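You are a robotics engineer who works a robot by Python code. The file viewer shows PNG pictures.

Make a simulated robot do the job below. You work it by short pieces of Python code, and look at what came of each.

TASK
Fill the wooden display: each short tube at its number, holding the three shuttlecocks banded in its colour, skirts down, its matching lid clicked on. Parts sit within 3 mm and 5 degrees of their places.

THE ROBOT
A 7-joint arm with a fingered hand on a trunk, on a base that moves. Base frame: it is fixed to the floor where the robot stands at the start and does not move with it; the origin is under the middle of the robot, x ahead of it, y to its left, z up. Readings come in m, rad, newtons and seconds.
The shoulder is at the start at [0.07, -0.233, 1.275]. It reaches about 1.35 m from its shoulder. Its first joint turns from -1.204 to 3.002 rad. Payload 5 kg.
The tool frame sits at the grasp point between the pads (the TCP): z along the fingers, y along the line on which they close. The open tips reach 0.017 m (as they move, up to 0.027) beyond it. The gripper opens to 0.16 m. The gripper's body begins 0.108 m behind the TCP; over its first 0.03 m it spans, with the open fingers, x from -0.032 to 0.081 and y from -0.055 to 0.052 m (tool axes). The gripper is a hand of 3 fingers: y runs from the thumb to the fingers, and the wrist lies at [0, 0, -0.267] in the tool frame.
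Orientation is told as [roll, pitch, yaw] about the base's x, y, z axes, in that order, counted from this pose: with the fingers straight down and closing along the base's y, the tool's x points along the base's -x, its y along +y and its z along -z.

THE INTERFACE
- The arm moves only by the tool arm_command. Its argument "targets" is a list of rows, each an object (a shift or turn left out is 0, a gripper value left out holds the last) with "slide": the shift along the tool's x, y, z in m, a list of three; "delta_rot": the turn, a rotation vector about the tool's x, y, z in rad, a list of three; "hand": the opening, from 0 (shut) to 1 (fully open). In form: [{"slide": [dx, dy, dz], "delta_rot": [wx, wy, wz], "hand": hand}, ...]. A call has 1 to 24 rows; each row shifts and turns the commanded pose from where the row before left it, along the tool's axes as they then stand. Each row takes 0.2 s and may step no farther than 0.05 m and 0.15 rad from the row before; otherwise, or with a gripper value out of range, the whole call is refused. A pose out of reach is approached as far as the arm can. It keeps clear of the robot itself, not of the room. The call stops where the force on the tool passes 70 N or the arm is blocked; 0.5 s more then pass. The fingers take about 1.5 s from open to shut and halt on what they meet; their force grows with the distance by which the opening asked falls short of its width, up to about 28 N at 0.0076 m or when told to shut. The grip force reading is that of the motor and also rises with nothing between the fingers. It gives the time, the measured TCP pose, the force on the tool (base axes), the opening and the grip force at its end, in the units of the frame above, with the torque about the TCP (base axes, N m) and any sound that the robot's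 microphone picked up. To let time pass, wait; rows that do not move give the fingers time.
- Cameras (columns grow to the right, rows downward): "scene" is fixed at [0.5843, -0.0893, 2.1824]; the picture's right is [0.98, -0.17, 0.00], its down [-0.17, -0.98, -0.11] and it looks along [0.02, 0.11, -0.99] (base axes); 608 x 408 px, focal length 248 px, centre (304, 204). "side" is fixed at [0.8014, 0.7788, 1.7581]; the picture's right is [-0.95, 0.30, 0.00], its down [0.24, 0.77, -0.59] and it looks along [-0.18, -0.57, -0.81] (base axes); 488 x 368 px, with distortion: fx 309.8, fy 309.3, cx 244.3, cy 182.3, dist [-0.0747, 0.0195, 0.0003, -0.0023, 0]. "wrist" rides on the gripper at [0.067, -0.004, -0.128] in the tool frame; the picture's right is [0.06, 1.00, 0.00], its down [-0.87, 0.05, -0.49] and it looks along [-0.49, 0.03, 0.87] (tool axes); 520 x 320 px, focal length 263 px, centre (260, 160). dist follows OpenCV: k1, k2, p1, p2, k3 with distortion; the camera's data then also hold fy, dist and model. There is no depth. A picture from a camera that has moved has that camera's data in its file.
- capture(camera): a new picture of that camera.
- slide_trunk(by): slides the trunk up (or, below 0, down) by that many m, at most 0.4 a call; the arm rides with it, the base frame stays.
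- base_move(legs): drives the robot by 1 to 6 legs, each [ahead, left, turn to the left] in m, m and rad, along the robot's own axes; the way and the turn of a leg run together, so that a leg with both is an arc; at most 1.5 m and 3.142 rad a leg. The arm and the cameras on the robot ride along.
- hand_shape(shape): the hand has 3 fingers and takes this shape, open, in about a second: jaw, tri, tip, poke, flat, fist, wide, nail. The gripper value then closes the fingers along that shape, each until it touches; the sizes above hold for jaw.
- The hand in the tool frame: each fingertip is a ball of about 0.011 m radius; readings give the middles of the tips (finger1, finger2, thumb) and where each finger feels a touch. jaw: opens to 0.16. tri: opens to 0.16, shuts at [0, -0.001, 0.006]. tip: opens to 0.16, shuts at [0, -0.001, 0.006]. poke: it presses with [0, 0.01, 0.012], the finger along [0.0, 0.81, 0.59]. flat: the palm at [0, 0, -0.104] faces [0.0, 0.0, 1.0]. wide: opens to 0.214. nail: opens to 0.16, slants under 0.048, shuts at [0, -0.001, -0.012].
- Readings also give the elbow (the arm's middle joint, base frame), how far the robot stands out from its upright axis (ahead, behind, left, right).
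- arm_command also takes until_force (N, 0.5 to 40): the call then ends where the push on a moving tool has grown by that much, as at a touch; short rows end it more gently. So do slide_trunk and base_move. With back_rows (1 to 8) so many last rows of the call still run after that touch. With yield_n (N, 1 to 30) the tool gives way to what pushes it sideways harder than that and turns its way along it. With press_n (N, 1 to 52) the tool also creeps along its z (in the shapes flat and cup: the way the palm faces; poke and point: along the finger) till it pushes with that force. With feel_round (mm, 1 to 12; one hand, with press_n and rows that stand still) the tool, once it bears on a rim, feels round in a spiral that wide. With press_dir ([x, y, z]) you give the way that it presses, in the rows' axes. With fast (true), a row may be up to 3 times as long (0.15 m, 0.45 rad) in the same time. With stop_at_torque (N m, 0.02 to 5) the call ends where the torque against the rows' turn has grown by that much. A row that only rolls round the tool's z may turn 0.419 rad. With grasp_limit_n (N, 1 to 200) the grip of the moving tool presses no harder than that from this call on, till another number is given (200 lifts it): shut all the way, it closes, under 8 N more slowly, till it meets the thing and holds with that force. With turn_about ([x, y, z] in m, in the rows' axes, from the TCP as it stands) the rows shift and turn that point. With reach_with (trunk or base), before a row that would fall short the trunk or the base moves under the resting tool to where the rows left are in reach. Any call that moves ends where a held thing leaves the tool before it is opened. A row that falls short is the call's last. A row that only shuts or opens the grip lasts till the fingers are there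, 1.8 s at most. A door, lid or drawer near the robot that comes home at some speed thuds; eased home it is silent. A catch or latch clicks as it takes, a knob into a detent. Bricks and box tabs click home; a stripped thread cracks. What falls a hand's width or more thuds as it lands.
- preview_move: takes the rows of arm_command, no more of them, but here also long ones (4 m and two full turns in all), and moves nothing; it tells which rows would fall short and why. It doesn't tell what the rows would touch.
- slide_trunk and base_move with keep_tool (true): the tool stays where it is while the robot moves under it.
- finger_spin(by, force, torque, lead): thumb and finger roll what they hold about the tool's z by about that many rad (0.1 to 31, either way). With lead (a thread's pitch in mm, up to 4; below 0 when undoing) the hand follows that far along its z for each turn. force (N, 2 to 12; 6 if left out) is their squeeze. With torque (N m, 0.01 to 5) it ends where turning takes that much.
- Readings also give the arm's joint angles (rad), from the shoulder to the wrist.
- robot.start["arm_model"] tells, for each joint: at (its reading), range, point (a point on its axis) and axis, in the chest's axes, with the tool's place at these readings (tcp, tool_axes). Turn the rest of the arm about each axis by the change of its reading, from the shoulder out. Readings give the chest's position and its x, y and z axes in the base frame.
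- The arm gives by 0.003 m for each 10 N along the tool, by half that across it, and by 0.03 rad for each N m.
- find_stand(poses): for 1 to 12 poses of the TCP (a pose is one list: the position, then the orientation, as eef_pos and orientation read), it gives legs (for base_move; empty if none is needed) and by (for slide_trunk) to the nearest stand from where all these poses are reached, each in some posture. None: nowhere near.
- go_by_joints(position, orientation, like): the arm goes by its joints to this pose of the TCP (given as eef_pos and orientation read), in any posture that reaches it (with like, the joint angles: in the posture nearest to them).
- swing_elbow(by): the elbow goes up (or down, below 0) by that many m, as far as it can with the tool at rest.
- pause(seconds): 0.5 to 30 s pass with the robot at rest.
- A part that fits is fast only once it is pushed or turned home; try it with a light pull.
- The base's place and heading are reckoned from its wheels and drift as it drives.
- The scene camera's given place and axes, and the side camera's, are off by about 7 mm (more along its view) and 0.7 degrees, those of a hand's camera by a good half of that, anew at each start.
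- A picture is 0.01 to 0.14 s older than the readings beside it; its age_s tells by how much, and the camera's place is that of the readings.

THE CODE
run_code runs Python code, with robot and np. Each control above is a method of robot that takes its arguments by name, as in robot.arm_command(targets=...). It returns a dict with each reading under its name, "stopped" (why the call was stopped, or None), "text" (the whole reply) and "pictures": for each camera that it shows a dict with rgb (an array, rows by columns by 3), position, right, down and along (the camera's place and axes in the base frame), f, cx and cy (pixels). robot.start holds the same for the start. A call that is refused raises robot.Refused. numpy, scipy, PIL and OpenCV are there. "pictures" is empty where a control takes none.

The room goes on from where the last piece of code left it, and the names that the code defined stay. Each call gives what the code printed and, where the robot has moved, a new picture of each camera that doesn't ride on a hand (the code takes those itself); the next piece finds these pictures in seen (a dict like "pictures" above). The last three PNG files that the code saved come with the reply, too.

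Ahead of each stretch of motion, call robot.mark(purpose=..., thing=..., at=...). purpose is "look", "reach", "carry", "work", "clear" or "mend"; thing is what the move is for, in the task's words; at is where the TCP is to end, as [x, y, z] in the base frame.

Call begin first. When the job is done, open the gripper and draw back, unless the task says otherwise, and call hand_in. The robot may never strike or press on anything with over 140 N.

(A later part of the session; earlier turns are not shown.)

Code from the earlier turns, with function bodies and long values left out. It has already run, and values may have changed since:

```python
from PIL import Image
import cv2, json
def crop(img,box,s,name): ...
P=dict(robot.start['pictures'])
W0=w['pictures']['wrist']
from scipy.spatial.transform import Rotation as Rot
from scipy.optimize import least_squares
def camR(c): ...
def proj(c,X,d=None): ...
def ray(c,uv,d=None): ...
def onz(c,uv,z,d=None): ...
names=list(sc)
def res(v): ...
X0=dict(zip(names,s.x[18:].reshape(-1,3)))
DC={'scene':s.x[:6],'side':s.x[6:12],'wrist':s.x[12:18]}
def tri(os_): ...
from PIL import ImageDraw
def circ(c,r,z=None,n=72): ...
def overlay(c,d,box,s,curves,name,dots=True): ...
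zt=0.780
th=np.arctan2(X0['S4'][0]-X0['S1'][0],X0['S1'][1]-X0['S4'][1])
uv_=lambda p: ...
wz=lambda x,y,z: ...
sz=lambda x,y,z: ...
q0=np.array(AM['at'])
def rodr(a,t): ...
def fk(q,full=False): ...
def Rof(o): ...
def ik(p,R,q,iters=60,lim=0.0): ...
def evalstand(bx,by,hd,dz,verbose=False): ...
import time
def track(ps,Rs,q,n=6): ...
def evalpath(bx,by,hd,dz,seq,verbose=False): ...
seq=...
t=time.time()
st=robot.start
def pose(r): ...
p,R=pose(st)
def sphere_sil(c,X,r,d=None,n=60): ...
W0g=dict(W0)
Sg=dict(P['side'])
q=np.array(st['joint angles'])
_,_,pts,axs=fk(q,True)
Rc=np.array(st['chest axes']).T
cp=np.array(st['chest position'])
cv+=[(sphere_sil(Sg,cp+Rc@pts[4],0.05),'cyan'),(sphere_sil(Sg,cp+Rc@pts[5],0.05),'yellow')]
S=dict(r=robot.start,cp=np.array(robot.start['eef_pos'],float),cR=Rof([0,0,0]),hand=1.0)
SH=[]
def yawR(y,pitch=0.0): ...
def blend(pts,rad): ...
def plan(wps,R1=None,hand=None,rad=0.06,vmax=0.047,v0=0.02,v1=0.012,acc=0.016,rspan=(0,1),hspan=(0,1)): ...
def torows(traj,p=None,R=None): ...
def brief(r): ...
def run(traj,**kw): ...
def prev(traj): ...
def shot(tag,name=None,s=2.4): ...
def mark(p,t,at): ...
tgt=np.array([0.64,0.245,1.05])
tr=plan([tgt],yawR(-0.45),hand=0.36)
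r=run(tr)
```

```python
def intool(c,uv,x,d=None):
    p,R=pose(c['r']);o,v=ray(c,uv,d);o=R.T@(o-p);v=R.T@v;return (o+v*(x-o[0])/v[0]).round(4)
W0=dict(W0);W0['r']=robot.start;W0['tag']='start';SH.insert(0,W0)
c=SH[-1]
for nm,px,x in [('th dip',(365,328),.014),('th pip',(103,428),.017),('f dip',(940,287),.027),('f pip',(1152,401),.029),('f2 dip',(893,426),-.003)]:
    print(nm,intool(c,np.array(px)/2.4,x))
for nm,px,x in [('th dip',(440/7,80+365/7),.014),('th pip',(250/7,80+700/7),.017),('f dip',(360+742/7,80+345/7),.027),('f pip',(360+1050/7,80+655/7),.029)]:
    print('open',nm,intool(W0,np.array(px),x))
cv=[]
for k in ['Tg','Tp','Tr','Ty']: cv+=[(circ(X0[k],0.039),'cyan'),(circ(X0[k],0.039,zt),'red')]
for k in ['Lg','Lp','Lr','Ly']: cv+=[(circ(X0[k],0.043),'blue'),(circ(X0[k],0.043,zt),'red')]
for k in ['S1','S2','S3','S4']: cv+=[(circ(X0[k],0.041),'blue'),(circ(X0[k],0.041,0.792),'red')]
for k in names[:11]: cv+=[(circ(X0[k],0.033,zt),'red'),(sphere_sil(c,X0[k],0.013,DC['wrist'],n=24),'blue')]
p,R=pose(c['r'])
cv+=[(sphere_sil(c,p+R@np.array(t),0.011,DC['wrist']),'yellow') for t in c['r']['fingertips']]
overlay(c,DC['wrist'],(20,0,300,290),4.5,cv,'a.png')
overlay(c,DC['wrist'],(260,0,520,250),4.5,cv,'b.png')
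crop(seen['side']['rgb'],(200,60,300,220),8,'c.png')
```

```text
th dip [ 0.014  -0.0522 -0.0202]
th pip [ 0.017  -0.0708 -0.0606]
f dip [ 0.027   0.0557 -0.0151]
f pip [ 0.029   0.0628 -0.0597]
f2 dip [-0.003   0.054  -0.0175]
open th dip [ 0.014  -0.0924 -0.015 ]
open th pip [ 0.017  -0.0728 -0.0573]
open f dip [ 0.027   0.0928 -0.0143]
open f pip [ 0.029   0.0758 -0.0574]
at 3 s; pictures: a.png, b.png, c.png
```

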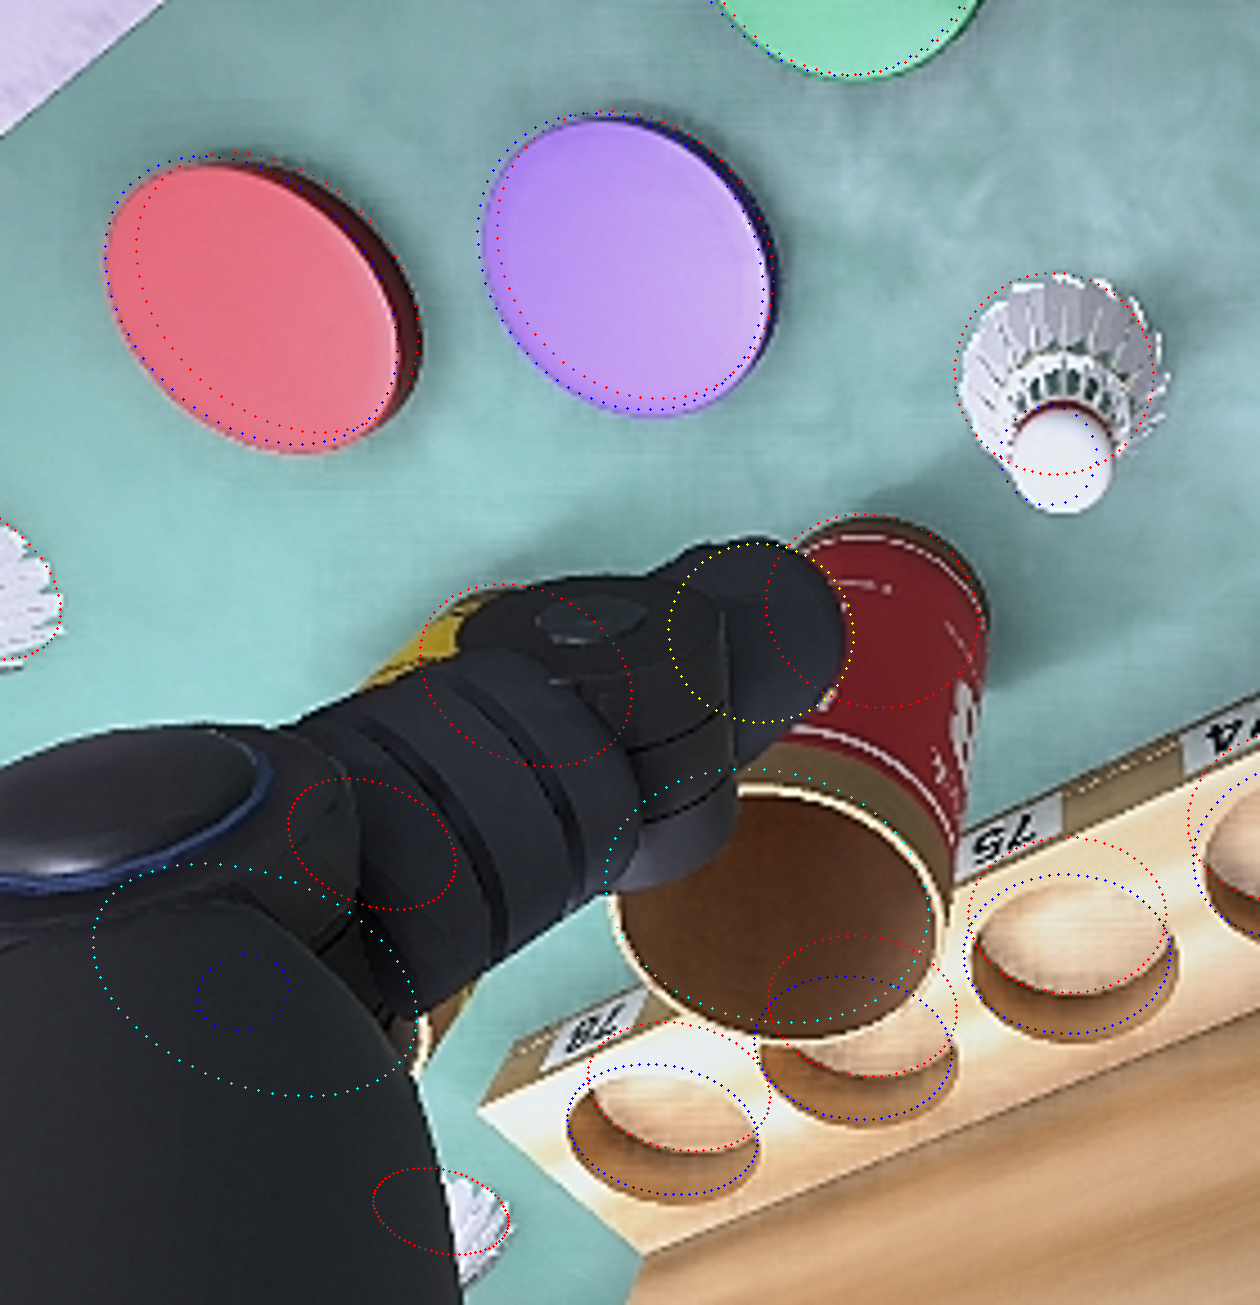

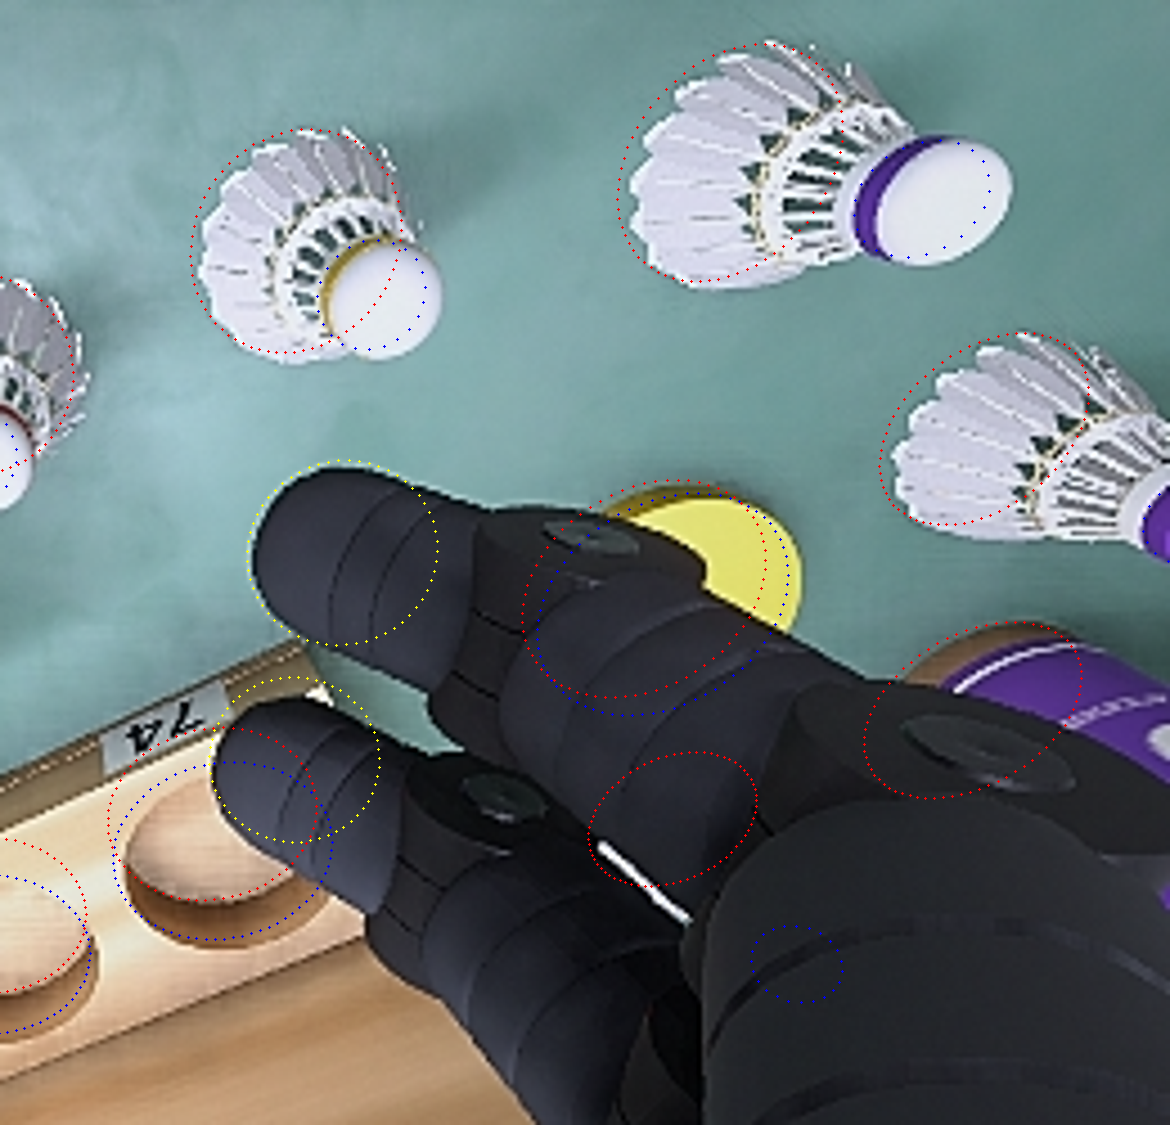

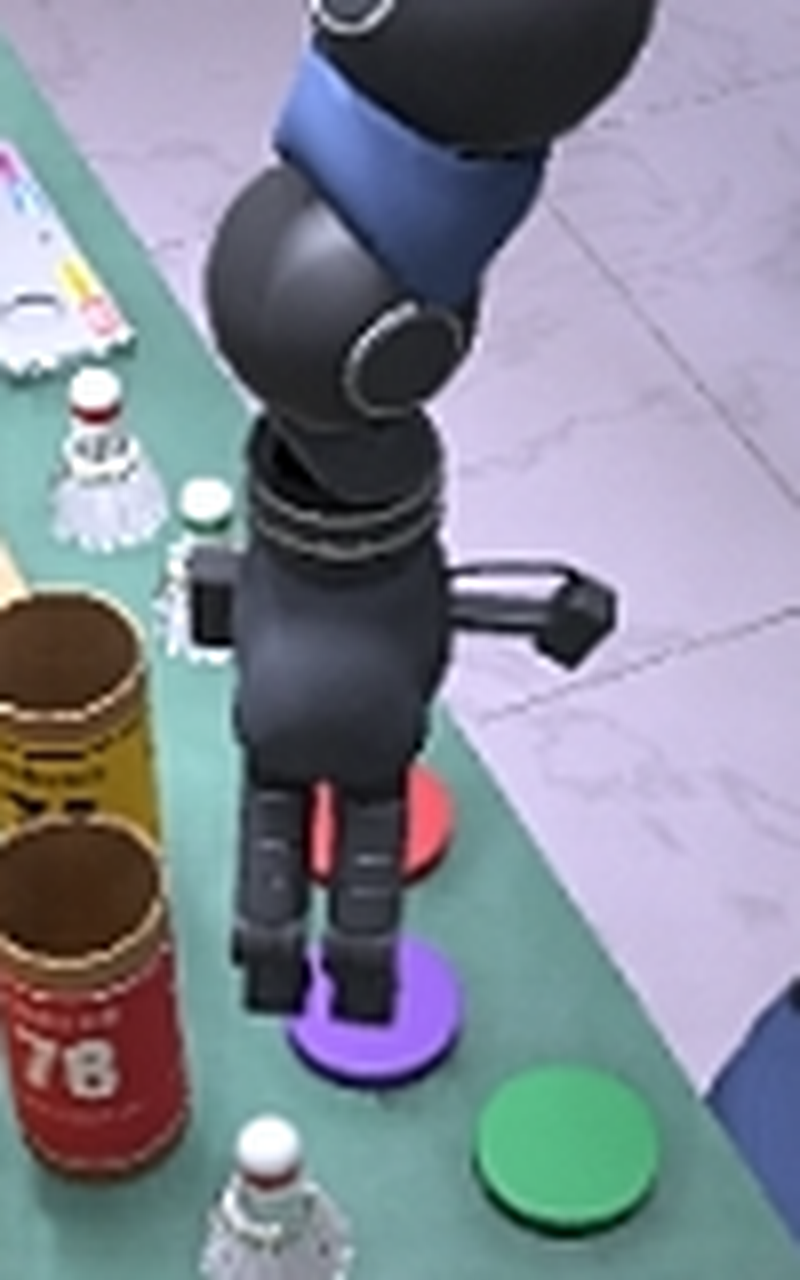

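```python
from scipy.ndimage import map_coordinates, gaussian_filter
G=dict(zt=.780,zr=.9494,rr=.0385,zl=.7935,rl=.0425,zc=.867,rc=.0133,zb=.861,zs=.8165,rs=.041,zf=.792)
XY={k:X0[k][:2].copy() for k in X0 if k[0] in 'YRGPLTS'}
DM={k:v.copy() for k,v in DC.items()}
def kind(k): return {'L':'lid','T':'rim','S':'sock'}.get(k[0],'cork')
def campos(c,d): return np.array(c['position'])+camR(c)@d[:3]
def contour(k,xy,g,cp,n=40):
    t=np.linspace(0,2*np.pi,n,endpoint=False);N=np.stack([np.cos(t),np.sin(t),0*t],1);T=np.stack([-np.sin(t),np.cos(t),0*t],1)
    ci=lambda r,z:np.array([xy[0],xy[1],z])+r*N
    kd=kind(k)
    if kd=='rim': return ci(g['rr'],g['zr']),T,np.ones(n,bool),np.ones(n,int)
    if kd=='lid':
        a=ci(g['rl'],g['zl']);f=((cp-a)*N).sum(1)
        return np.vstack([a,ci(g['rl'],g['zt'])]),np.vstack([T,T]),np.r_[f<-.01,f>.12],np.zeros(2*n,int)
    if kd=='sock':
        a=ci(g['rs'],g['zs']);f=((cp-a)*N).sum(1);L=np.linalg.norm((cp-a)[:,:2],axis=1)
        return np.vstack([a,ci(g['rs'],g['zf'])]),np.vstack([T,T]),np.r_[(f<-.12),(f<-.15)&(f<-.7*L)],np.zeros(2*n,int)
    X=np.array([xy[0],xy[1],g['zc']]);v=X-cp;L=np.linalg.norm(v);v/=L;a=np.cross(v,[1,0.01,0]);a/=np.linalg.norm(a);b=np.cross(v,a);r=g['rc']
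    sp=X-v*r*r/L+r*np.sqrt(1-r*r/L/L)*(np.outer(np.cos(t),a)+np.outer(np.sin(t),b));Ts=np.outer(-np.sin(t),a)+np.outer(np.cos(t),b)
    bb=ci(r,g['zb']);f=((cp-bb)*N).sum(1)
    return np.vstack([sp,bb]),np.vstack([Ts,T]),np.r_[sp[:,2]>g['zc'],f>0.25*(cp[2]-g['zb'])],np.zeros(2*n,int)
def prep(c):
    if 'sm' not in c:
        im=c['rgb'].astype(float);c['sm']=np.stack([gaussian_filter(im[...,i],0.7) for i in range(3)],-1)
        mx=c['sm'].max(2);mn=c['sm'].min(2)
        m=((mx<85)&(mx-mn<20)&(c['sm'][...,2]>=c['sm'][...,0]-3)).astype(np.uint8)
        m=cv2.morphologyEx(m,cv2.MORPH_OPEN,np.ones((5,5),np.uint8));c['occ']=cv2.dilate(m,np.ones((9,9),np.uint8))>0
def assoc(c,d,k,xy,g,w=3.0):
    prep(c);X,T,ok,ty=contour(k,xy,g,campos(c,d));H,Wd=c['rgb'].shape[:2]
    if np.min((X-c['position'])@c['along'])<0.03: return None
    u=proj(c,X,d);tg=proj(c,X+1e-3*T,d)-u;nr=np.stack([tg[:,1],-tg[:,0]],1);nr/=np.linalg.norm(nr,axis=1)[:,None]+1e-12
    ok=ok&(u[:,0]>5)&(u[:,0]<Wd-5)&(u[:,1]>5)&(u[:,1]<H-5)
    idx=np.where(ok)[0];idx=idx[~c['occ'][u[idx,1].astype(int),u[idx,0].astype(int)]]
    if len(idx)<5: return None
    s=np.arange(-w-1,w+1.01,0.25);pts=u[idx,None]+s[None,:,None]*nr[idx,None]
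    pr=np.stack([map_coordinates(c['sm'][...,i],[pts[...,1]-.5,pts[...,0]-.5],order=1,mode='nearest') for i in range(3)],-1)
    kd=kind(k)
    if kd=='rim': b=pr[...,0]*.6+pr[...,1]*.4;sc_=b[:,4:-4]-0.5*(b[:,8:]+b[:,:-8]);sc_=sc_*4+0.3*(b[:,4:-4]-b.min(1)[:,None])
    else: sc_=np.linalg.norm(pr[:,6:-2]-pr[:,2:-6],axis=2)
    j=sc_.argmax(1);m=sc_.max(1);good=(j>0)&(j<sc_.shape[1]-1)&(m>(14 if kd!='cork' else 22))
    ss=s[4:-4];wt=np.clip(sc_-0.7*m[:,None],0,None)*(np.abs(ss[None]-ss[j][:,None])<1.1);off=(wt*ss).sum(1)/(wt.sum(1)+1e-9)
    if good.sum()<5: return None
    return idx[good],(u[idx]+off[:,None]*nr[idx])[good],nr[idx][good]
def fit1(c,d,k,xy=None,g=None,ws=(7,4,2.5,2),free=()):
    g=dict(G if g is None else g);xy=(XY[k] if xy is None else xy).copy()
    for w_ in ws:
        A=assoc(c,d,k,xy,g,w_)
        if A is None: return None
        def f(v):
            gg=dict(g);gg.update({a:g[a]+v[2+i]*1e-3 for i,a in enumerate(free)})
            return ((proj(c,contour(k,xy+v[:2]*1e-3,gg,campos(c,d))[0][A[0]],d)-A[1])*A[2]).sum(1)
        s_=least_squares(lambda v:np.r_[f(v),v*0.05],np.zeros(2+len(free)),loss='cauchy',f_scale=w_/5);xy=xy+s_.x[:2]*1e-3
        for i,a in enumerate(free): g[a]+=s_.x[2+i]*1e-3
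    e=f(s_.x*0)
    return dict(xy=xy,g=g,A=A,n=int((np.abs(e)<.7).sum()),rms=float(np.median(np.abs(e))))
def showfit(c,d,fits,name,box=None,s=3):
    box=box or (0,0,c['rgb'].shape[1],c['rgb'].shape[0])
    im=Image.fromarray(c['rgb']).crop(box);im=im.resize((int(im.width*s),int(im.height*s)),Image.BICUBIC);dr=ImageDraw.Draw(im)
    for k,F in fits.items():
        if F is None: continue
        X,T,ok,ty=contour(k,F['xy'],F['g'],campos(c,d))
        for u in (proj(c,X[ok],d)-box[:2])*s: dr.ellipse([u[0]-1.2,u[1]-1.2,u[0]+1.2,u[1]+1.2],fill='blue')
        for u in (F['A'][1]-box[:2])*s: dr.ellipse([u[0]-1.2,u[1]-1.2,u[0]+1.2,u[1]+1.2],fill='red')
    im.save(name)
FS=dict(P['scene']);FD=dict(P['side'])
views=[(FS,'scene',[k for k in XY],(1.5,1.5)),(FD,'side',[k for k in XY],(1.5,1.5)),
 (SH[0],'wrist',['Y1','Y2','Y3','R1','G1','P1','P2','Lg','Lp','Lr','Ly','Tg','Tp','Tr','S1','S2'],(3,2,1.5)),
 (SH[1],'wrist',['Y2','R1','P1','Lp','Lr','Tr','S1','S2','S4'],(6,4,2.5,2))]
FT=[]
for (c,cn,ks,ws),nm,box,s_ in zip(views,['x.png','a.png','b.png','c.png'],[(245,80,405,290),(110,100,350,350),(30,50,340,320),None],[6,5,4,2.8]):
    F={k:fit1(c,DM[cn],k,ws=ws) for k in ks};FT.append(F);showfit(c,DM[cn],F,nm,box,s_)
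    print(cn,{k:(tuple(((v['xy']-XY[k])*1e3).round(1).tolist()),v['n']) for k,v in F.items() if v})
```

```text
scene {'Y1': ((0.2, -1.1), 20), 'Y2': ((0.7, -1.4), 20), 'R1': ((0.4, -1.0), 20), 'G1': ((0.1, -1.5), 20), 'P1': ((-0.7, -2.0), 20), 'P2': ((-0.7, -1.7), 21), 'Y3': ((2.6, 1.4), 12), 'P3': ((0.7, -3.3), 17), 'G2': ((-0.9, -6.1), 19), 'R3': ((2.0, -1.9), 20), 'R2': ((0.1, -2.9), 24), 'Lg': ((-1.4, 2.4), 19), 'Lp': ((-0.1, -2.7), 23), 'Lr': ((-0.8, -1.6), 24), 'Ly': ((0.5, 1.8), 38), 'Tg': ((1.0, -0.5), 19), 'Tp': ((-1.3, -1.4), 19), 'Tr': ((2.4, 0.3), 39), 'Ty': ((3.0, -0.3), 39), 'S1': ((1.2, 1.0), 18), 'S2': ((-1.0, 1.1), 13), 'S3': ((1.7, -0.8), 17), 'S4': ((2.3, -2.4), 18), 'G3': ((0.3, 1.6), 20)}
side {'Y1': ((0.0, 0.7), 20), 'Y2': ((0.6, 1.0), 20), 'R1': ((0.1, 0.6), 20), 'G1': ((0.5, 1.3), 20), 'P1': ((0.4, 0.8), 20), 'P2': ((-0.4, 1.4), 16), 'Y3': ((-0.4, 1.7), 21), 'P3': ((-1.9, -3.8), 26), 'G2': ((-1.4, 0.2), 22), 'R3': ((-0.9, -1.3), 20), 'R2': ((1.4, -7.1), 24), 'Lg': ((-0.4, -0.9), 21), 'Lp': ((-0.2, -1.8), 21), 'Lr': ((0.1, -1.8), 34), 'Ly': ((0.1, -1.4), 25), 'Tg': ((-0.7, -0.9), 31), 'Tp': ((-0.1, -0.3), 23), 'Tr': ((1.0, -1.4), 37), 'Ty': ((-0.8, -1.8), 26), 'S1': ((0.2, -0.7), 26), 'S2': ((-0.1, -0.9), 26), 'S3': ((-0.5, -1.3), 26), 'S4': ((0.2, -3.6), 20), 'G3': ((0.8, -7.8), 35)}
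wrist {'Y1': ((-0.3, -0.1), 21), 'Y2': ((0.3, 0.1), 20), 'Y3': ((-4.4, 0.3), 22), 'R1': ((0.6, 0.3), 20), 'G1': ((0.6, -0.1), 19), 'P1': ((0.0, -0.2), 21), 'P2': ((-0.8, -0.0), 21), 'Lg': ((2.9, -1.7), 22), 'Lp': ((1.3, -0.1), 22), 'Lr': ((0.6, -3.3), 24), 'Ly': ((1.3, -0.1), 27), 'Tg': ((1.1, 0.8), 23), 'Tp': ((3.5, -1.2), 28), 'Tr': ((4.5, -1.0), 17), 'S1': ((2.6, -0.6), 19), 'S2': ((2.0, -1.1), 19)}
wrist {'Y2': ((3.2, 2.7), 24), 'R1': ((3.3, 2.4), 24), 'P1': ((2.7, 4.1), 21), 'Lp': ((2.5, -0.6), 23), 'Lr': ((1.7, -3.1), 18), 'Tr': ((7.5, 0.6), 16), 'S1': ((7.2, 2.4), 14), 'S2': ((6.3, 0.7), 16), 'S4': ((6.5, -4.0), 17)}
at 3 s; pictures: a.png, b.png, c.png
```

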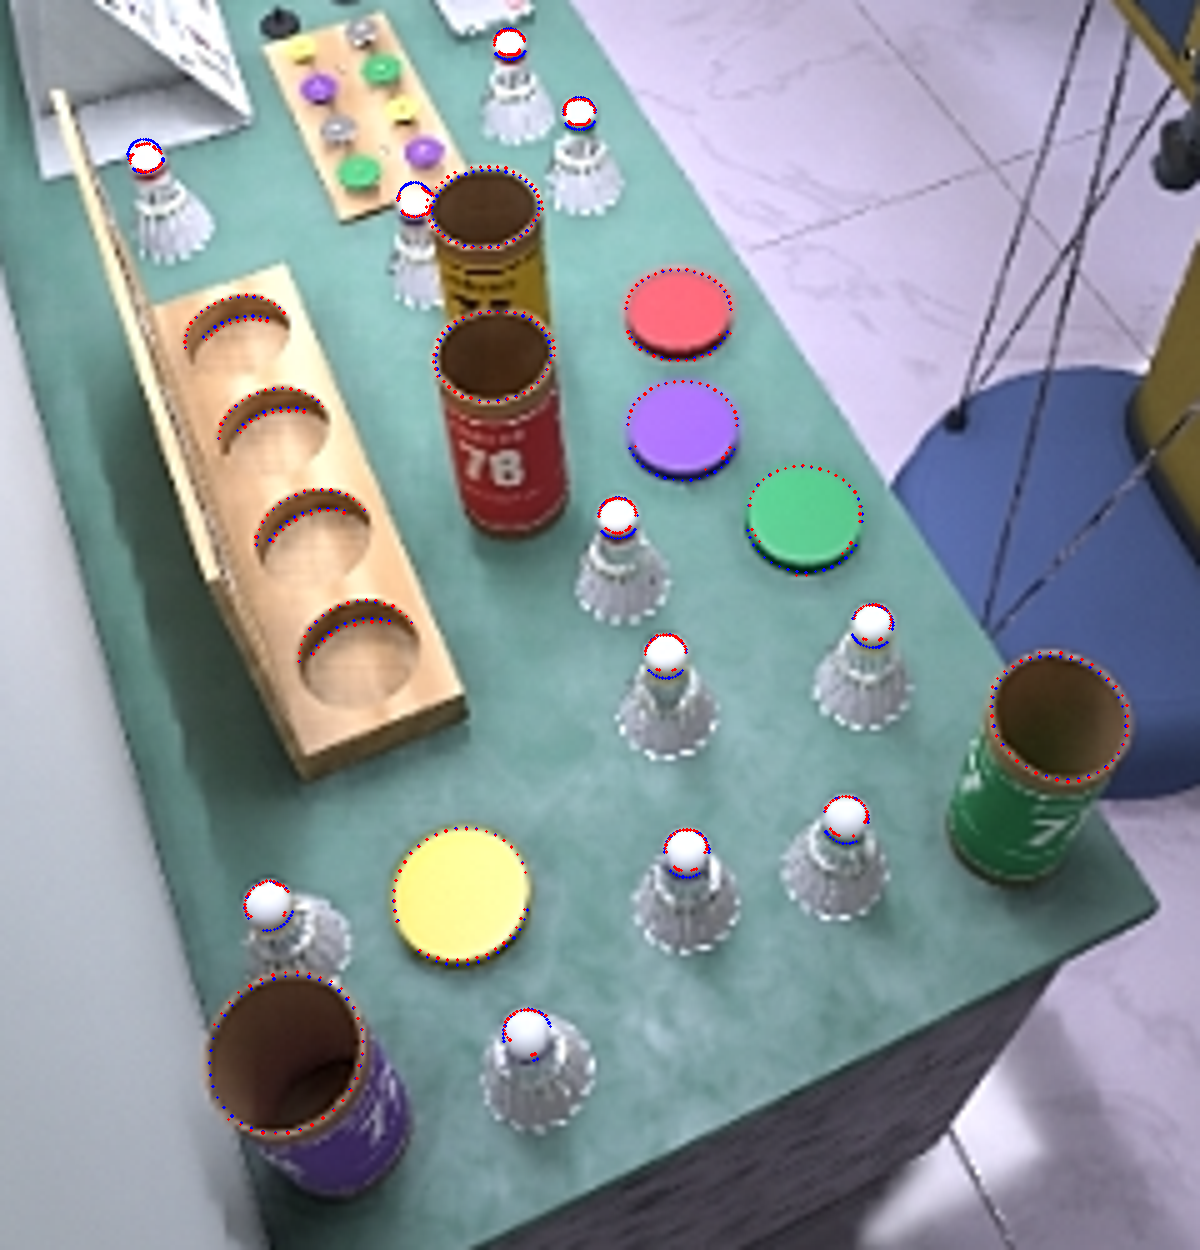

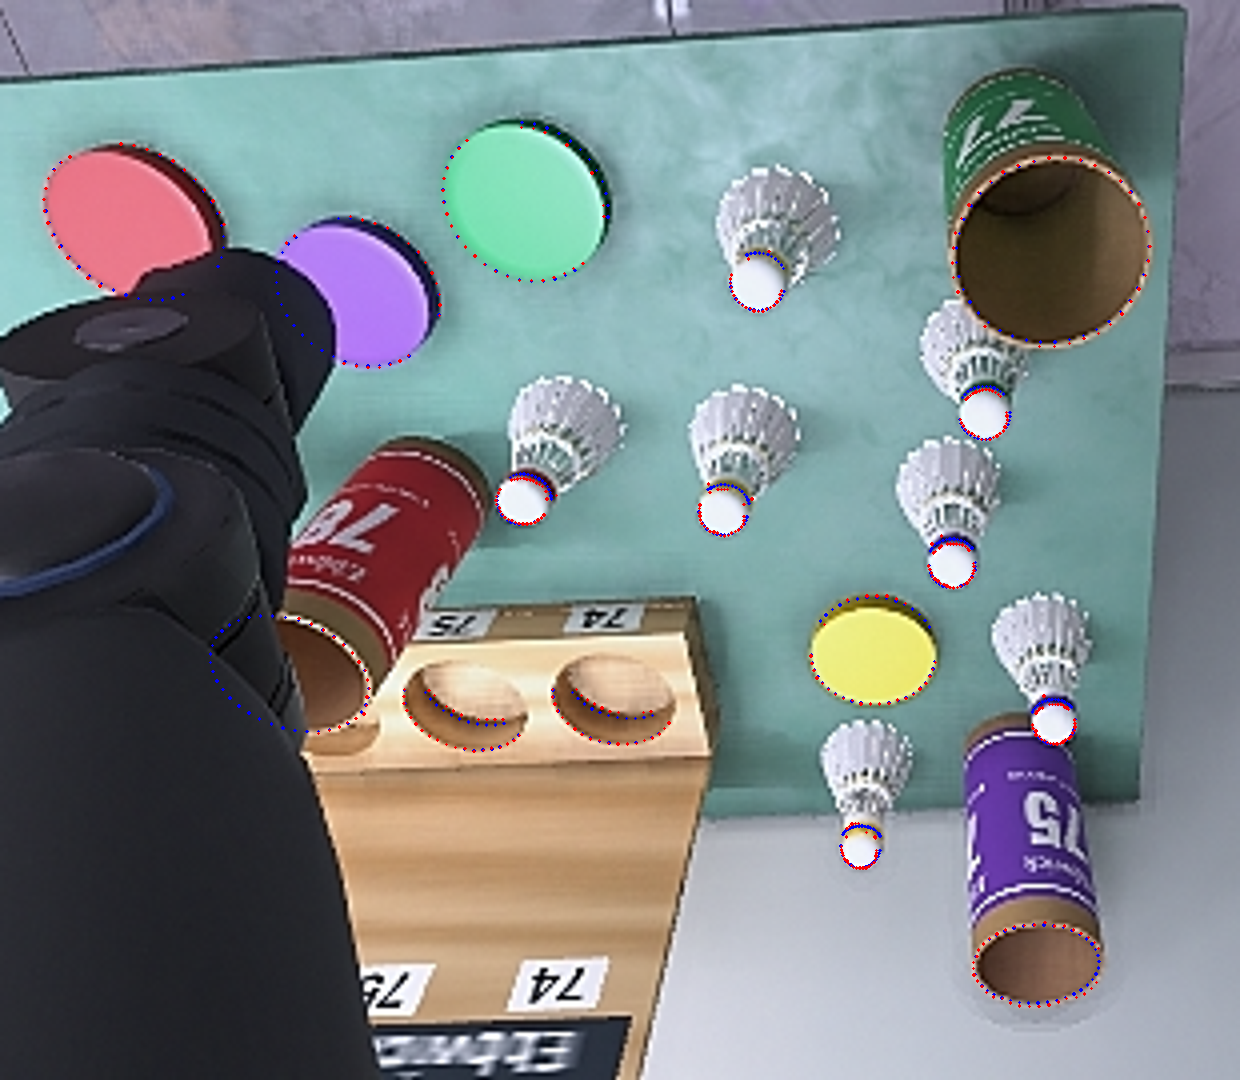

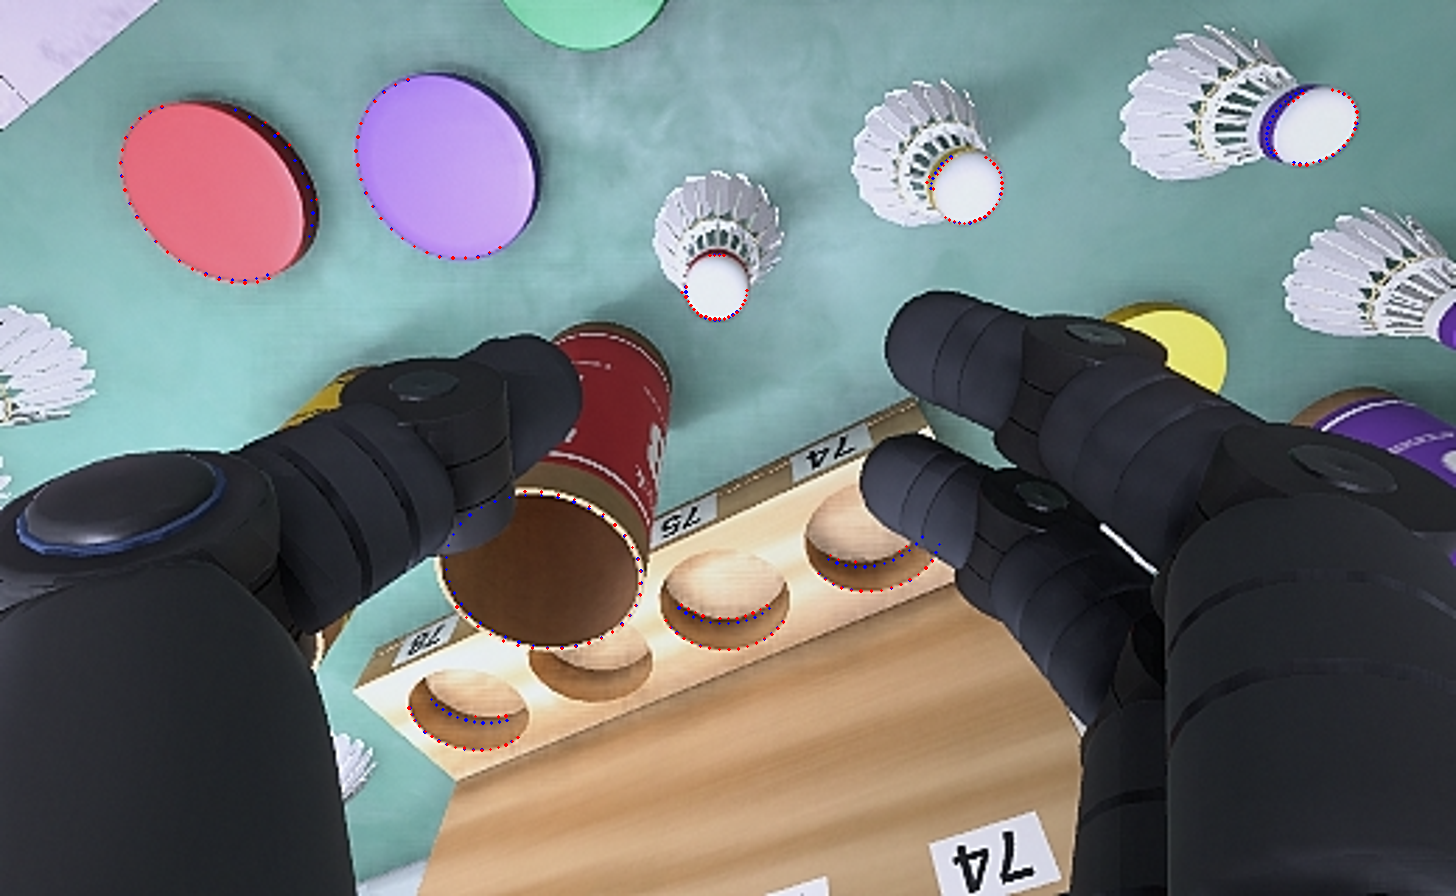

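```python
G['zb']=.8655
_old=assoc
def assoc(c,d,k,xy,g,w=3.0):
    prep(c)
    if kind(k)=='lid':
        if 'ch' not in c:
            im=c['rgb'].astype(float)+12;ch=im/im.sum(2,keepdims=True)*600
            c['ch']=np.stack([gaussian_filter(ch[...,i],0.7) for i in range(3)],-1)
        c2=dict(c);c2['sm']=c['ch'];return _old(c2,d,k,xy,g,w)
    return _old(c,d,k,xy,g,w)
GK=list(G)
VW=[dict(c=FS,cn='scene',ks=[k for k in XY],w=0.35,d=np.zeros(6),F=FT[0]),dict(c=FD,cn='side',ks=[k for k in XY if k not in('R2','P3')],w=0.5,d=np.zeros(6),F=FT[1]),
    dict(c=SH[0],cn='wrist',ks=views[2][2],w=1,d=np.zeros(6),F=FT[2]),dict(c=SH[1],cn='wrist',ks=views[3][2],w=1,d=np.zeros(6),F=FT[3])]
def vd(v): return DM[v['cn']]+v['d']
def BA(rounds=2,first=False,w=2.0,extra=None):
    global G
    for rd in range(rounds):
        AS=[]
        for vi,v in enumerate(VW):
            for k in v['ks']:
                if 'F' in v:
                    F=v['F'].get(k); A=None if F is None else assoc(v['c'],v.get('Fd',vd(v)),k,F['xy'],G,w if v['cn']=='wrist' else 1.5)
                else: A=assoc(v['c'],vd(v),k,XY[k],G,w if v['cn']=='wrist' else 1.25)
                if A is not None: AS.append((vi,k,A))
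            v.pop('F',None)
        ks=list(XY);wv=[i for i,v in enumerate(VW) if v['cn']=='wrist']
        x0=np.r_[DM['scene'],DM['side'],DM['wrist'],[G[a] for a in GK],np.ravel([XY[k] for k in ks]),np.ravel([VW[i]['d'] for i in wv])]
        o1=18+len(GK);o2=o1+2*len(ks);xy0=x0[o1:o2].copy()
        def unpack(x):
            D={'scene':x[:6],'side':x[6:12],'wrist':x[12:18]};g=dict(zip(GK,x[18:o1]));xy=dict(zip(ks,x[o1:o2].reshape(-1,2)));dd=dict(zip(wv,x[o2:].reshape(-1,6)));return D,g,xy,dd
        def blk(x,vi,k,A):
            D,g,xy,dd=unpack(x);v=VW[vi];d=D[v['cn']]+dd.get(vi,0)
            return ((proj(v['c'],contour(k,xy[k],g,campos(v['c'],d))[0][A[0]],d)-A[1])*A[2]).sum(1)
        def pri(x):
            D,g,xy,dd=unpack(x);r=[]
            for cn,s in (('scene',1),('side',1),('wrist',.55)): r+=list(D[cn][:3]/(np.array([.005,.005,.008])*s))+list(D[cn][3:]/(0.009*s))
            for i in wv: r+=list(dd[i][:3]/VW[i].get('sp',.0004))+list(dd[i][3:]/VW[i].get('sr',.001))
            r+=list((x[o1:o2]-xy0)/0.05)+list((x[18:o1]-x0[18:o1])/0.01)
            if extra: r+=list(extra(D,g,xy))
            return np.array(r)
        x=x0.copy();gi={'rim':['zr','rr'],'lid':['zt','zl','rl'],'sock':['zs','rs','zf'],'cork':['zc','rc','zb']}
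        for it in range(4):
            H=np.zeros((len(x),len(x)));b=np.zeros(len(x));allr=[]
            for vi,k,A in AS:
                v=VW[vi];co={'scene':0,'side':6,'wrist':12}[v['cn']]
                ids=list(range(co,co+6))+[18+GK.index(a) for a in gi[kind(k)]]+[o1+2*ks.index(k),o1+2*ks.index(k)+1]
                r0=blk(x,vi,k,A);J=[]
                for i in ids: x2=x.copy();x2[i]+=1e-5;J.append((blk(x2,vi,k,A)-r0)/1e-5)
                J=np.array(J).T
                if vi in wv: ids+=list(range(o2+6*wv.index(vi),o2+6*wv.index(vi)+6));J=np.hstack([J,J[:,:6]])
                sc_=[2.0,1.0,0.6,0.5][it] if rd==0 else 0.5
                wt=v['w']**2/(1+(r0/sc_)**2)/(0.8**2)
                H[np.ix_(ids,ids)]+=J.T@(J*wt[:,None]);b[ids]+=J.T@(r0*wt);allr.append((vi,np.median(np.abs(r0))))
            r0=pri(x);J=np.array([(pri(x+1e-6*e)-r0)/1e-6 for e in np.eye(len(x))]).T
            H+=J.T@J;b+=J.T@r0;x=x-np.linalg.solve(H,b)
        D,g,xy,dd=unpack(x);DM.update({a:b.copy() for a,b in D.items()});G.update({a:float(b) for a,b in g.items()});XY.update({a:b.copy() for a,b in xy.items()})
        for i in wv: VW[i]['d']=dd[i].copy()
    sd_=np.sqrt(np.diag(np.linalg.inv(H)))
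    print('med res',[round(float(np.median([m for a,m in allr if a==vi] or [0])),2) for vi in range(len(VW))])
    print('wrist',(DM['wrist']*1e3).round(1),'+-',(sd_[12:18]*1e3).round(1));print({a:round(b,4) for a,b in G.items()},'sd zt',sd_[18].round(4))
t=time.time();BA(3);print(time.time()-t)
print({k:(DM[k]*1e3).round(1) for k in DM})
for k in XY: print(k,XY[k].round(4),((XY[k]-X0[k][:2])*1e3).round(1))
print([ (v['d']*1e3).round(1) for v in VW])
```

```text
med res [0.23, 0.17, 0.14, 0.11]
wrist [-1.1  2.1  2.5 -5.4  0.6 -7.3] +- [2.  2.  2.5 2.1 2.2 2.7]
{'zt': 0.7865, 'zr': 0.9549, 'rr': 0.0392, 'zl': 0.7989, 'rl': 0.0433, 'zc': 0.8694, 'rc': 0.0131, 'zb': 0.8682, 'zs': 0.8225, 'rs': 0.041, 'zf': 0.7931} sd zt 0.0029
3.451721668243408
{'scene': array([-1.4,  1. ,  2.3, -6.7, -3.5,  5.4]), 'side': array([-0.3,  0.6,  0.6,  3.6, -2.1, -0.8]), 'wrist': array([-1.1,  2.1,  2.5, -5.4,  0.6, -7.3])}
Y1 [0.5334 0.3533] [ 4.4 -1.9]
Y2 [0.6677 0.3336] [ 4.3 -1.5]
R1 [0.6683 0.2248] [ 4.5 -0.4]
G1 [0.5968 0.471 ] [ 4.  -2.2]
P1 [0.6942 0.4623] [ 3.3 -2.1]
P2 [0.8108 0.536 ] [ 2.1 -1.8]
Y3 [0.9363 0.4207] [ 1.3 -0.9]
P3 [ 0.7414 -0.1115] [ 5.5 -3.3]
G2 [ 0.5881 -0.1704] [ 4.9 -0.8]
R3 [ 0.6227 -0.2737] [ 5.4 -2.1]
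R2 [ 0.9406 -0.225 ] [ 5.5 -2.6]
Lg [0.5255 0.2184] [ 5.8 -0.9]
Lp [0.5866 0.115 ] [ 5.4 -0.7]
Lr [0.5544 0.0017] [ 5.9 -1.4]
Ly [0.8301 0.421 ] [ 3.2 -1.6]
Tg [0.4794 0.4811] [ 4.6 -2.5]
Tp [0.9285 0.533 ] [ 2.4 -1.8]
Tr [0.7241 0.1298] [ 5.1 -0.3]
Ty [ 0.6998 -0.0048] [ 5.8 -0.9]
S1 [0.8587 0.2478] [ 4.  -0.5]
S2 [0.8723 0.1467] [ 3.7 -0.5]
S3 [0.8854 0.0453] [ 3.5 -0.1]
S4 [ 0.8991 -0.0567] [ 4.5 -2.2]
G3 [ 0.656  -0.7613] [ 7.7 -0.9]
[array([0., 0., 0., 0., 0., 0.]), array([0., 0., 0., 0., 0., 0.]), array([ 0.1,  0.1, -0. , -0.4,  0.2, -0.2]), array([-0.1, -0.1,  0. ,  0.2, -0.2, -0.1])]
at 3 s; pictures: none, as the robot has not moved
```

```python
tr=plan([np.r_[XY['R1']+[0,0],0.97],np.r_[XY['R1'],0.925]],rad=0.04)
r=run(tr)
c=shot('preR1')
def addview(c,ks,name=None,ws=(7,4,2.5,2),box=None,s=2.6,w=1,**kw):
    F={k:fit1(c,DM['wrist'],k,ws=ws) for k in ks}
    print(c['tag'],{k:(tuple(((v['xy']-XY[k])*1e3).round(1).tolist()),v['n'],round(v['rms'],2)) for k,v in F.items() if v})
    if name: showfit(c,DM['wrist'],F,name,box,s)
    VW.append(dict(c=c,cn='wrist',ks=[k for k in ks if F[k] is not None],w=w,d=np.zeros(6),F=F,Fd=DM['wrist'].copy(),**kw));return F
F=addview(c,['R1','Y2','Lp','S1','S2','Tr'],'a.png')
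```

```text
t 4.5 pos [0.6659, 0.2269, 0.9251] ori [0.002, 0.001, -0.448] err [-2.4  2.1  0.1] [0.002 0.    0.002] F [-0.2, -0.3, -0.1] w 0.0579 0.0 stop None
    joints allow a turn about the tool's z of: [0.873, -3.316]
preR1 {'R1': ((-0.6, 0.7), 21, 0.22), 'Y2': ((-1.1, 0.8), 17, 0.71), 'Lp': ((-0.7, 1.0), 19, 0.1), 'S1': ((-0.6, 0.5), 23, 0.13), 'S2': ((-1.1, 0.7), 28, 0.08), 'Tr': ((-0.5, 0.3), 12, 0.31)}
at 5 s; pictures: scene, side, a.png
```

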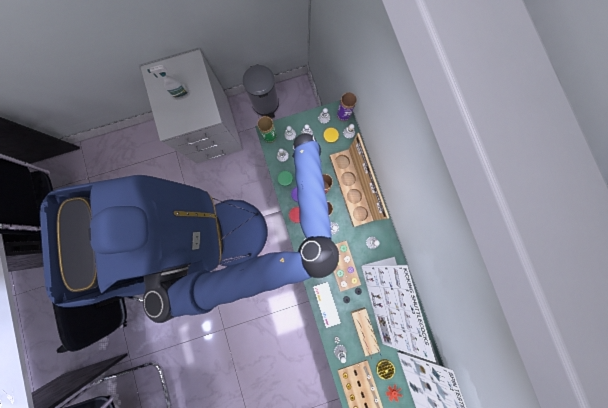

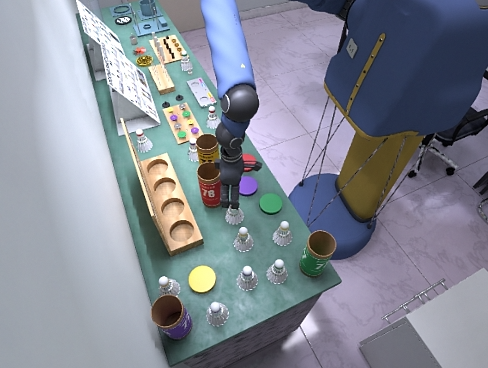

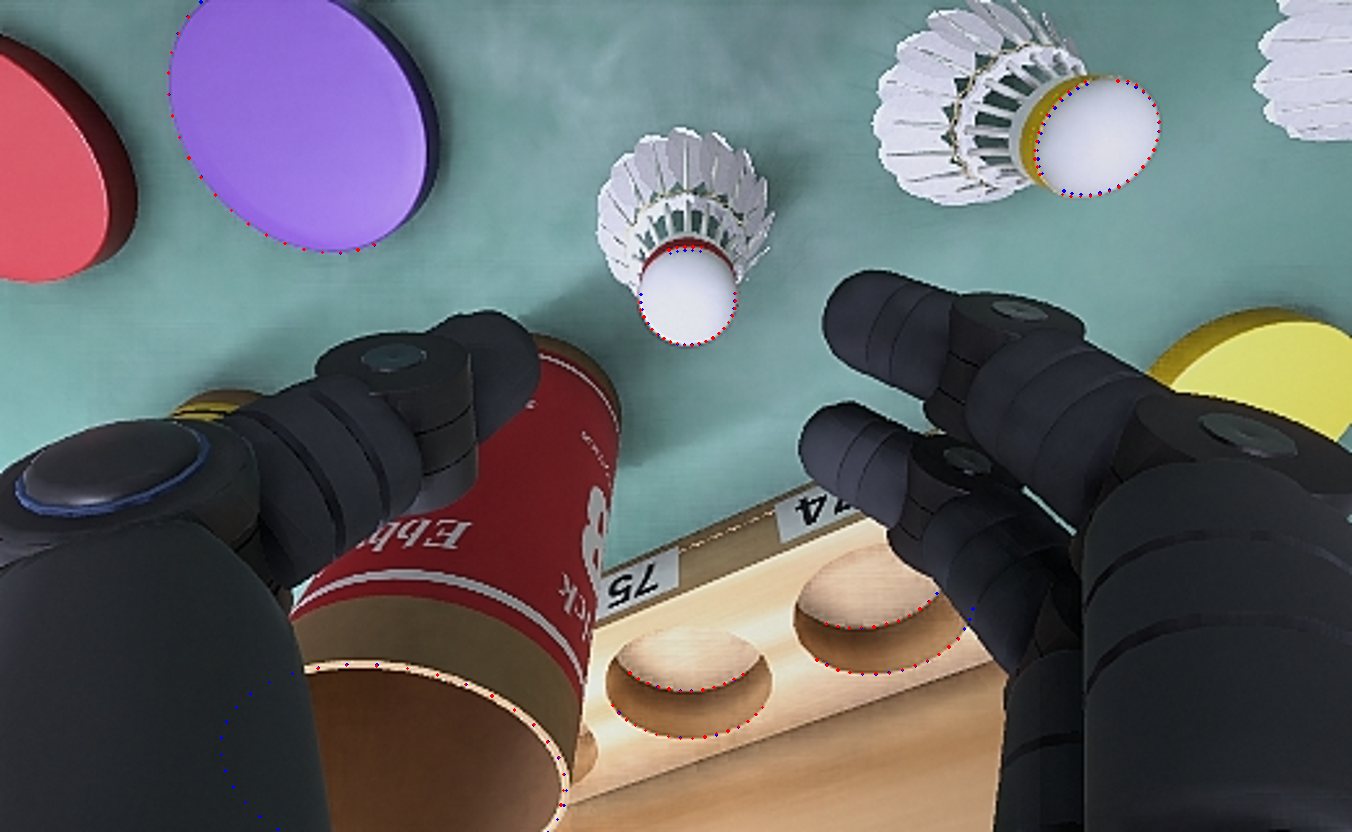

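```python
for c in SH:
    p,R=pose(c['r']);print(c['tag'],((R.T@(c['position']-p))*1e3).round(2),Rot.from_matrix(R.T@camR(c)).as_rotvec().round(4),c['age_s'])
c2=robot.capture(camera='wrist')['pictures']['wrist'];print(c2['position'],SH[-1]['position'])
print(r['text'])
BA(3)
for k in ['R1','Tr','Y2']:print(k,XY[k].round(4))
c=SH[-1];p,R=pose(c['r'])
cg=dict(c);cg['rgb']=(255*(c['rgb']/255.)**0.6).astype(np.uint8)
overlay(cg,DM['wrist'],(140,80,400,220),5,[(sphere_sil(c,p+R@np.array(t),0.011,DM['wrist']),'yellow') for t in c['r']['fingertips']],'a.png')
```

```text
start [  67.77   -4.77 -126.87] [-0.4096 -0.3849  1.4714] 0.047
inR1 [  65.97   -6.36 -128.47] [-0.4092 -0.389   1.4723] 0.037
preR1 [  65.81   -6.68 -127.55] [-0.4079 -0.3852  1.4725] 0.043
[0.6037 0.2491 1.0527] [0.6037 0.2491 1.0527]
time: 4.5
eef_pos: [0.6659, 0.2269, 0.9251]
orientation: [0.002, 0.001, -0.448]
force: [-0.2, -0.3, -0.1]
ft_torque: [0.01, 0.01, 0.0]
grip_width: 0.0579
grasp_force: 0.0
shape: jaw
fingertips: [[0.0153, 0.0389, 0.0061], [-0.0144, 0.039, 0.0052], [0.0, -0.0415, 0.004]]
joint angles: [1.937, -0.061, -1.998, 1.674, -1.086, 0.318, 2.183]
elbow: [0.5972, -0.1641, 1.4612]
joints allow a turn about the tool's z of: [0.873, -3.316]
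trunk travel left (down, up): [-0.665, 0.275]
robot x, y, heading: [-0.004, 0.0021, -0.003]
stands out: [0.727, 0.28, 0.312, 0.307]
chest position: [0.0071, -0.0002, 1.2758]
chest axes: [[1.0, -0.0001, -0.0049], [0.0001, 1.0, 0.0008], [0.0049, -0.0008, 1.0]]
med res [0.22, 0.18, 0.14, 0.1, 0.19]
wrist [-1.2  2.6  1.9 -4.6  0.8 -7.2] +- [1.9 2.  2.5 1.8 1.9 2.6]
{'zt': 0.7871, 'zr': 0.9562, 'rr': 0.0391, 'zl': 0.7993, 'rl': 0.0433, 'zc': 0.8703, 'rc': 0.0134, 'zb': 0.8697, 'zs': 0.8235, 'rs': 0.0411, 'zf': 0.7941} sd zt 0.0027
R1 [0.6674 0.2253]
Tr [0.7232 0.1305]
Y2 [0.6667 0.3337]
at 5 s; pictures: a.png
```

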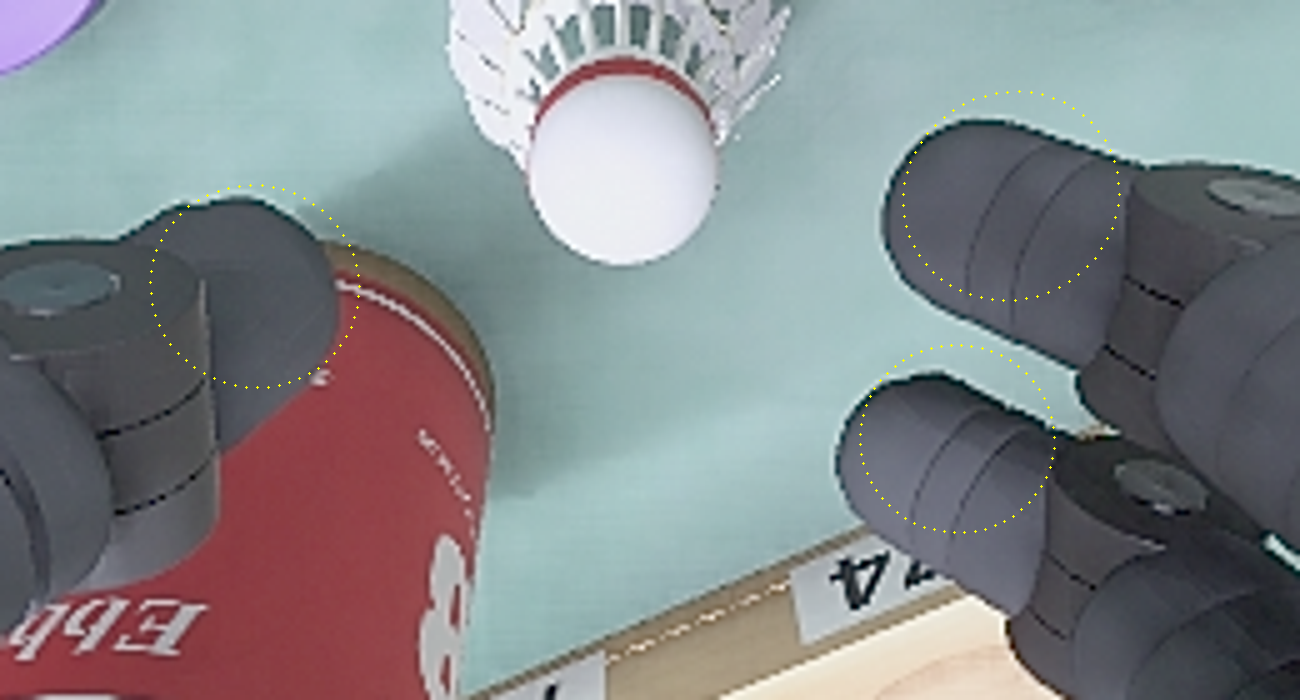

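```python
Rm=Rot.from_matrix([pose(c['r'])[1].T@camR(c) for c in SH]).mean().as_matrix()
MNT=np.array([0.067,-0.004,-0.128])
def toolpose(c):
    R=camR(c)@Rm.T;return np.array(c['position'])-R@MNT,R
def resync(c,show=True):
    p,R=toolpose(c)
    if show: print('cam-derived err',((p-S['cp'])*1e3).round(1),(Rot.from_matrix(R@S['cR'].T).as_rotvec()*1e3).round(1))
    S['cp']=p.copy()
resync(SH[-1])
GC=np.array([0.0,0.0015,0.0])  # cork axis in tool frame
Rg=yawR(-0.45)
tgt=np.r_[XY['R1'],0.8695]-Rg@GC
tr=plan([np.r_[tgt[:2],0.90],tgt],rad=0.01,v0=0.015,v1=0.008,acc=0.008)
r=run(tr)
c=shot('atR1');resync(c)
F=fit1(c,DM['wrist'],'R1');p,R=toolpose(c);print('cork in tool',(R.T@(np.r_[F['xy'],G['zc']]-p)*1e3).round(1))
showfit(c,DM['wrist'],{'R1':F},'a.png',(140,40,400,220),5)
```

```text
cam-derived err [-2.6 -0.7 -0.5] [2.9 1.3 1.8]
t 5.7 pos [0.6659, 0.2253, 0.8716] ori [0.002, 0.001, -0.448] err [-0.9  1.3  2.1] [0.002 0.    0.002] F [-0.5, -0.8, 0.0] w 0.0579 0.1 stop None
    joints allow a turn about the tool's z of: [0.873, -3.316]
cam-derived err [ 0.2 -1.4  0.3] [1.6 0.2 2.2]
cork in tool [ 0.6  3.3 -0.5]
at 6 s; pictures: scene, side, a.png
```

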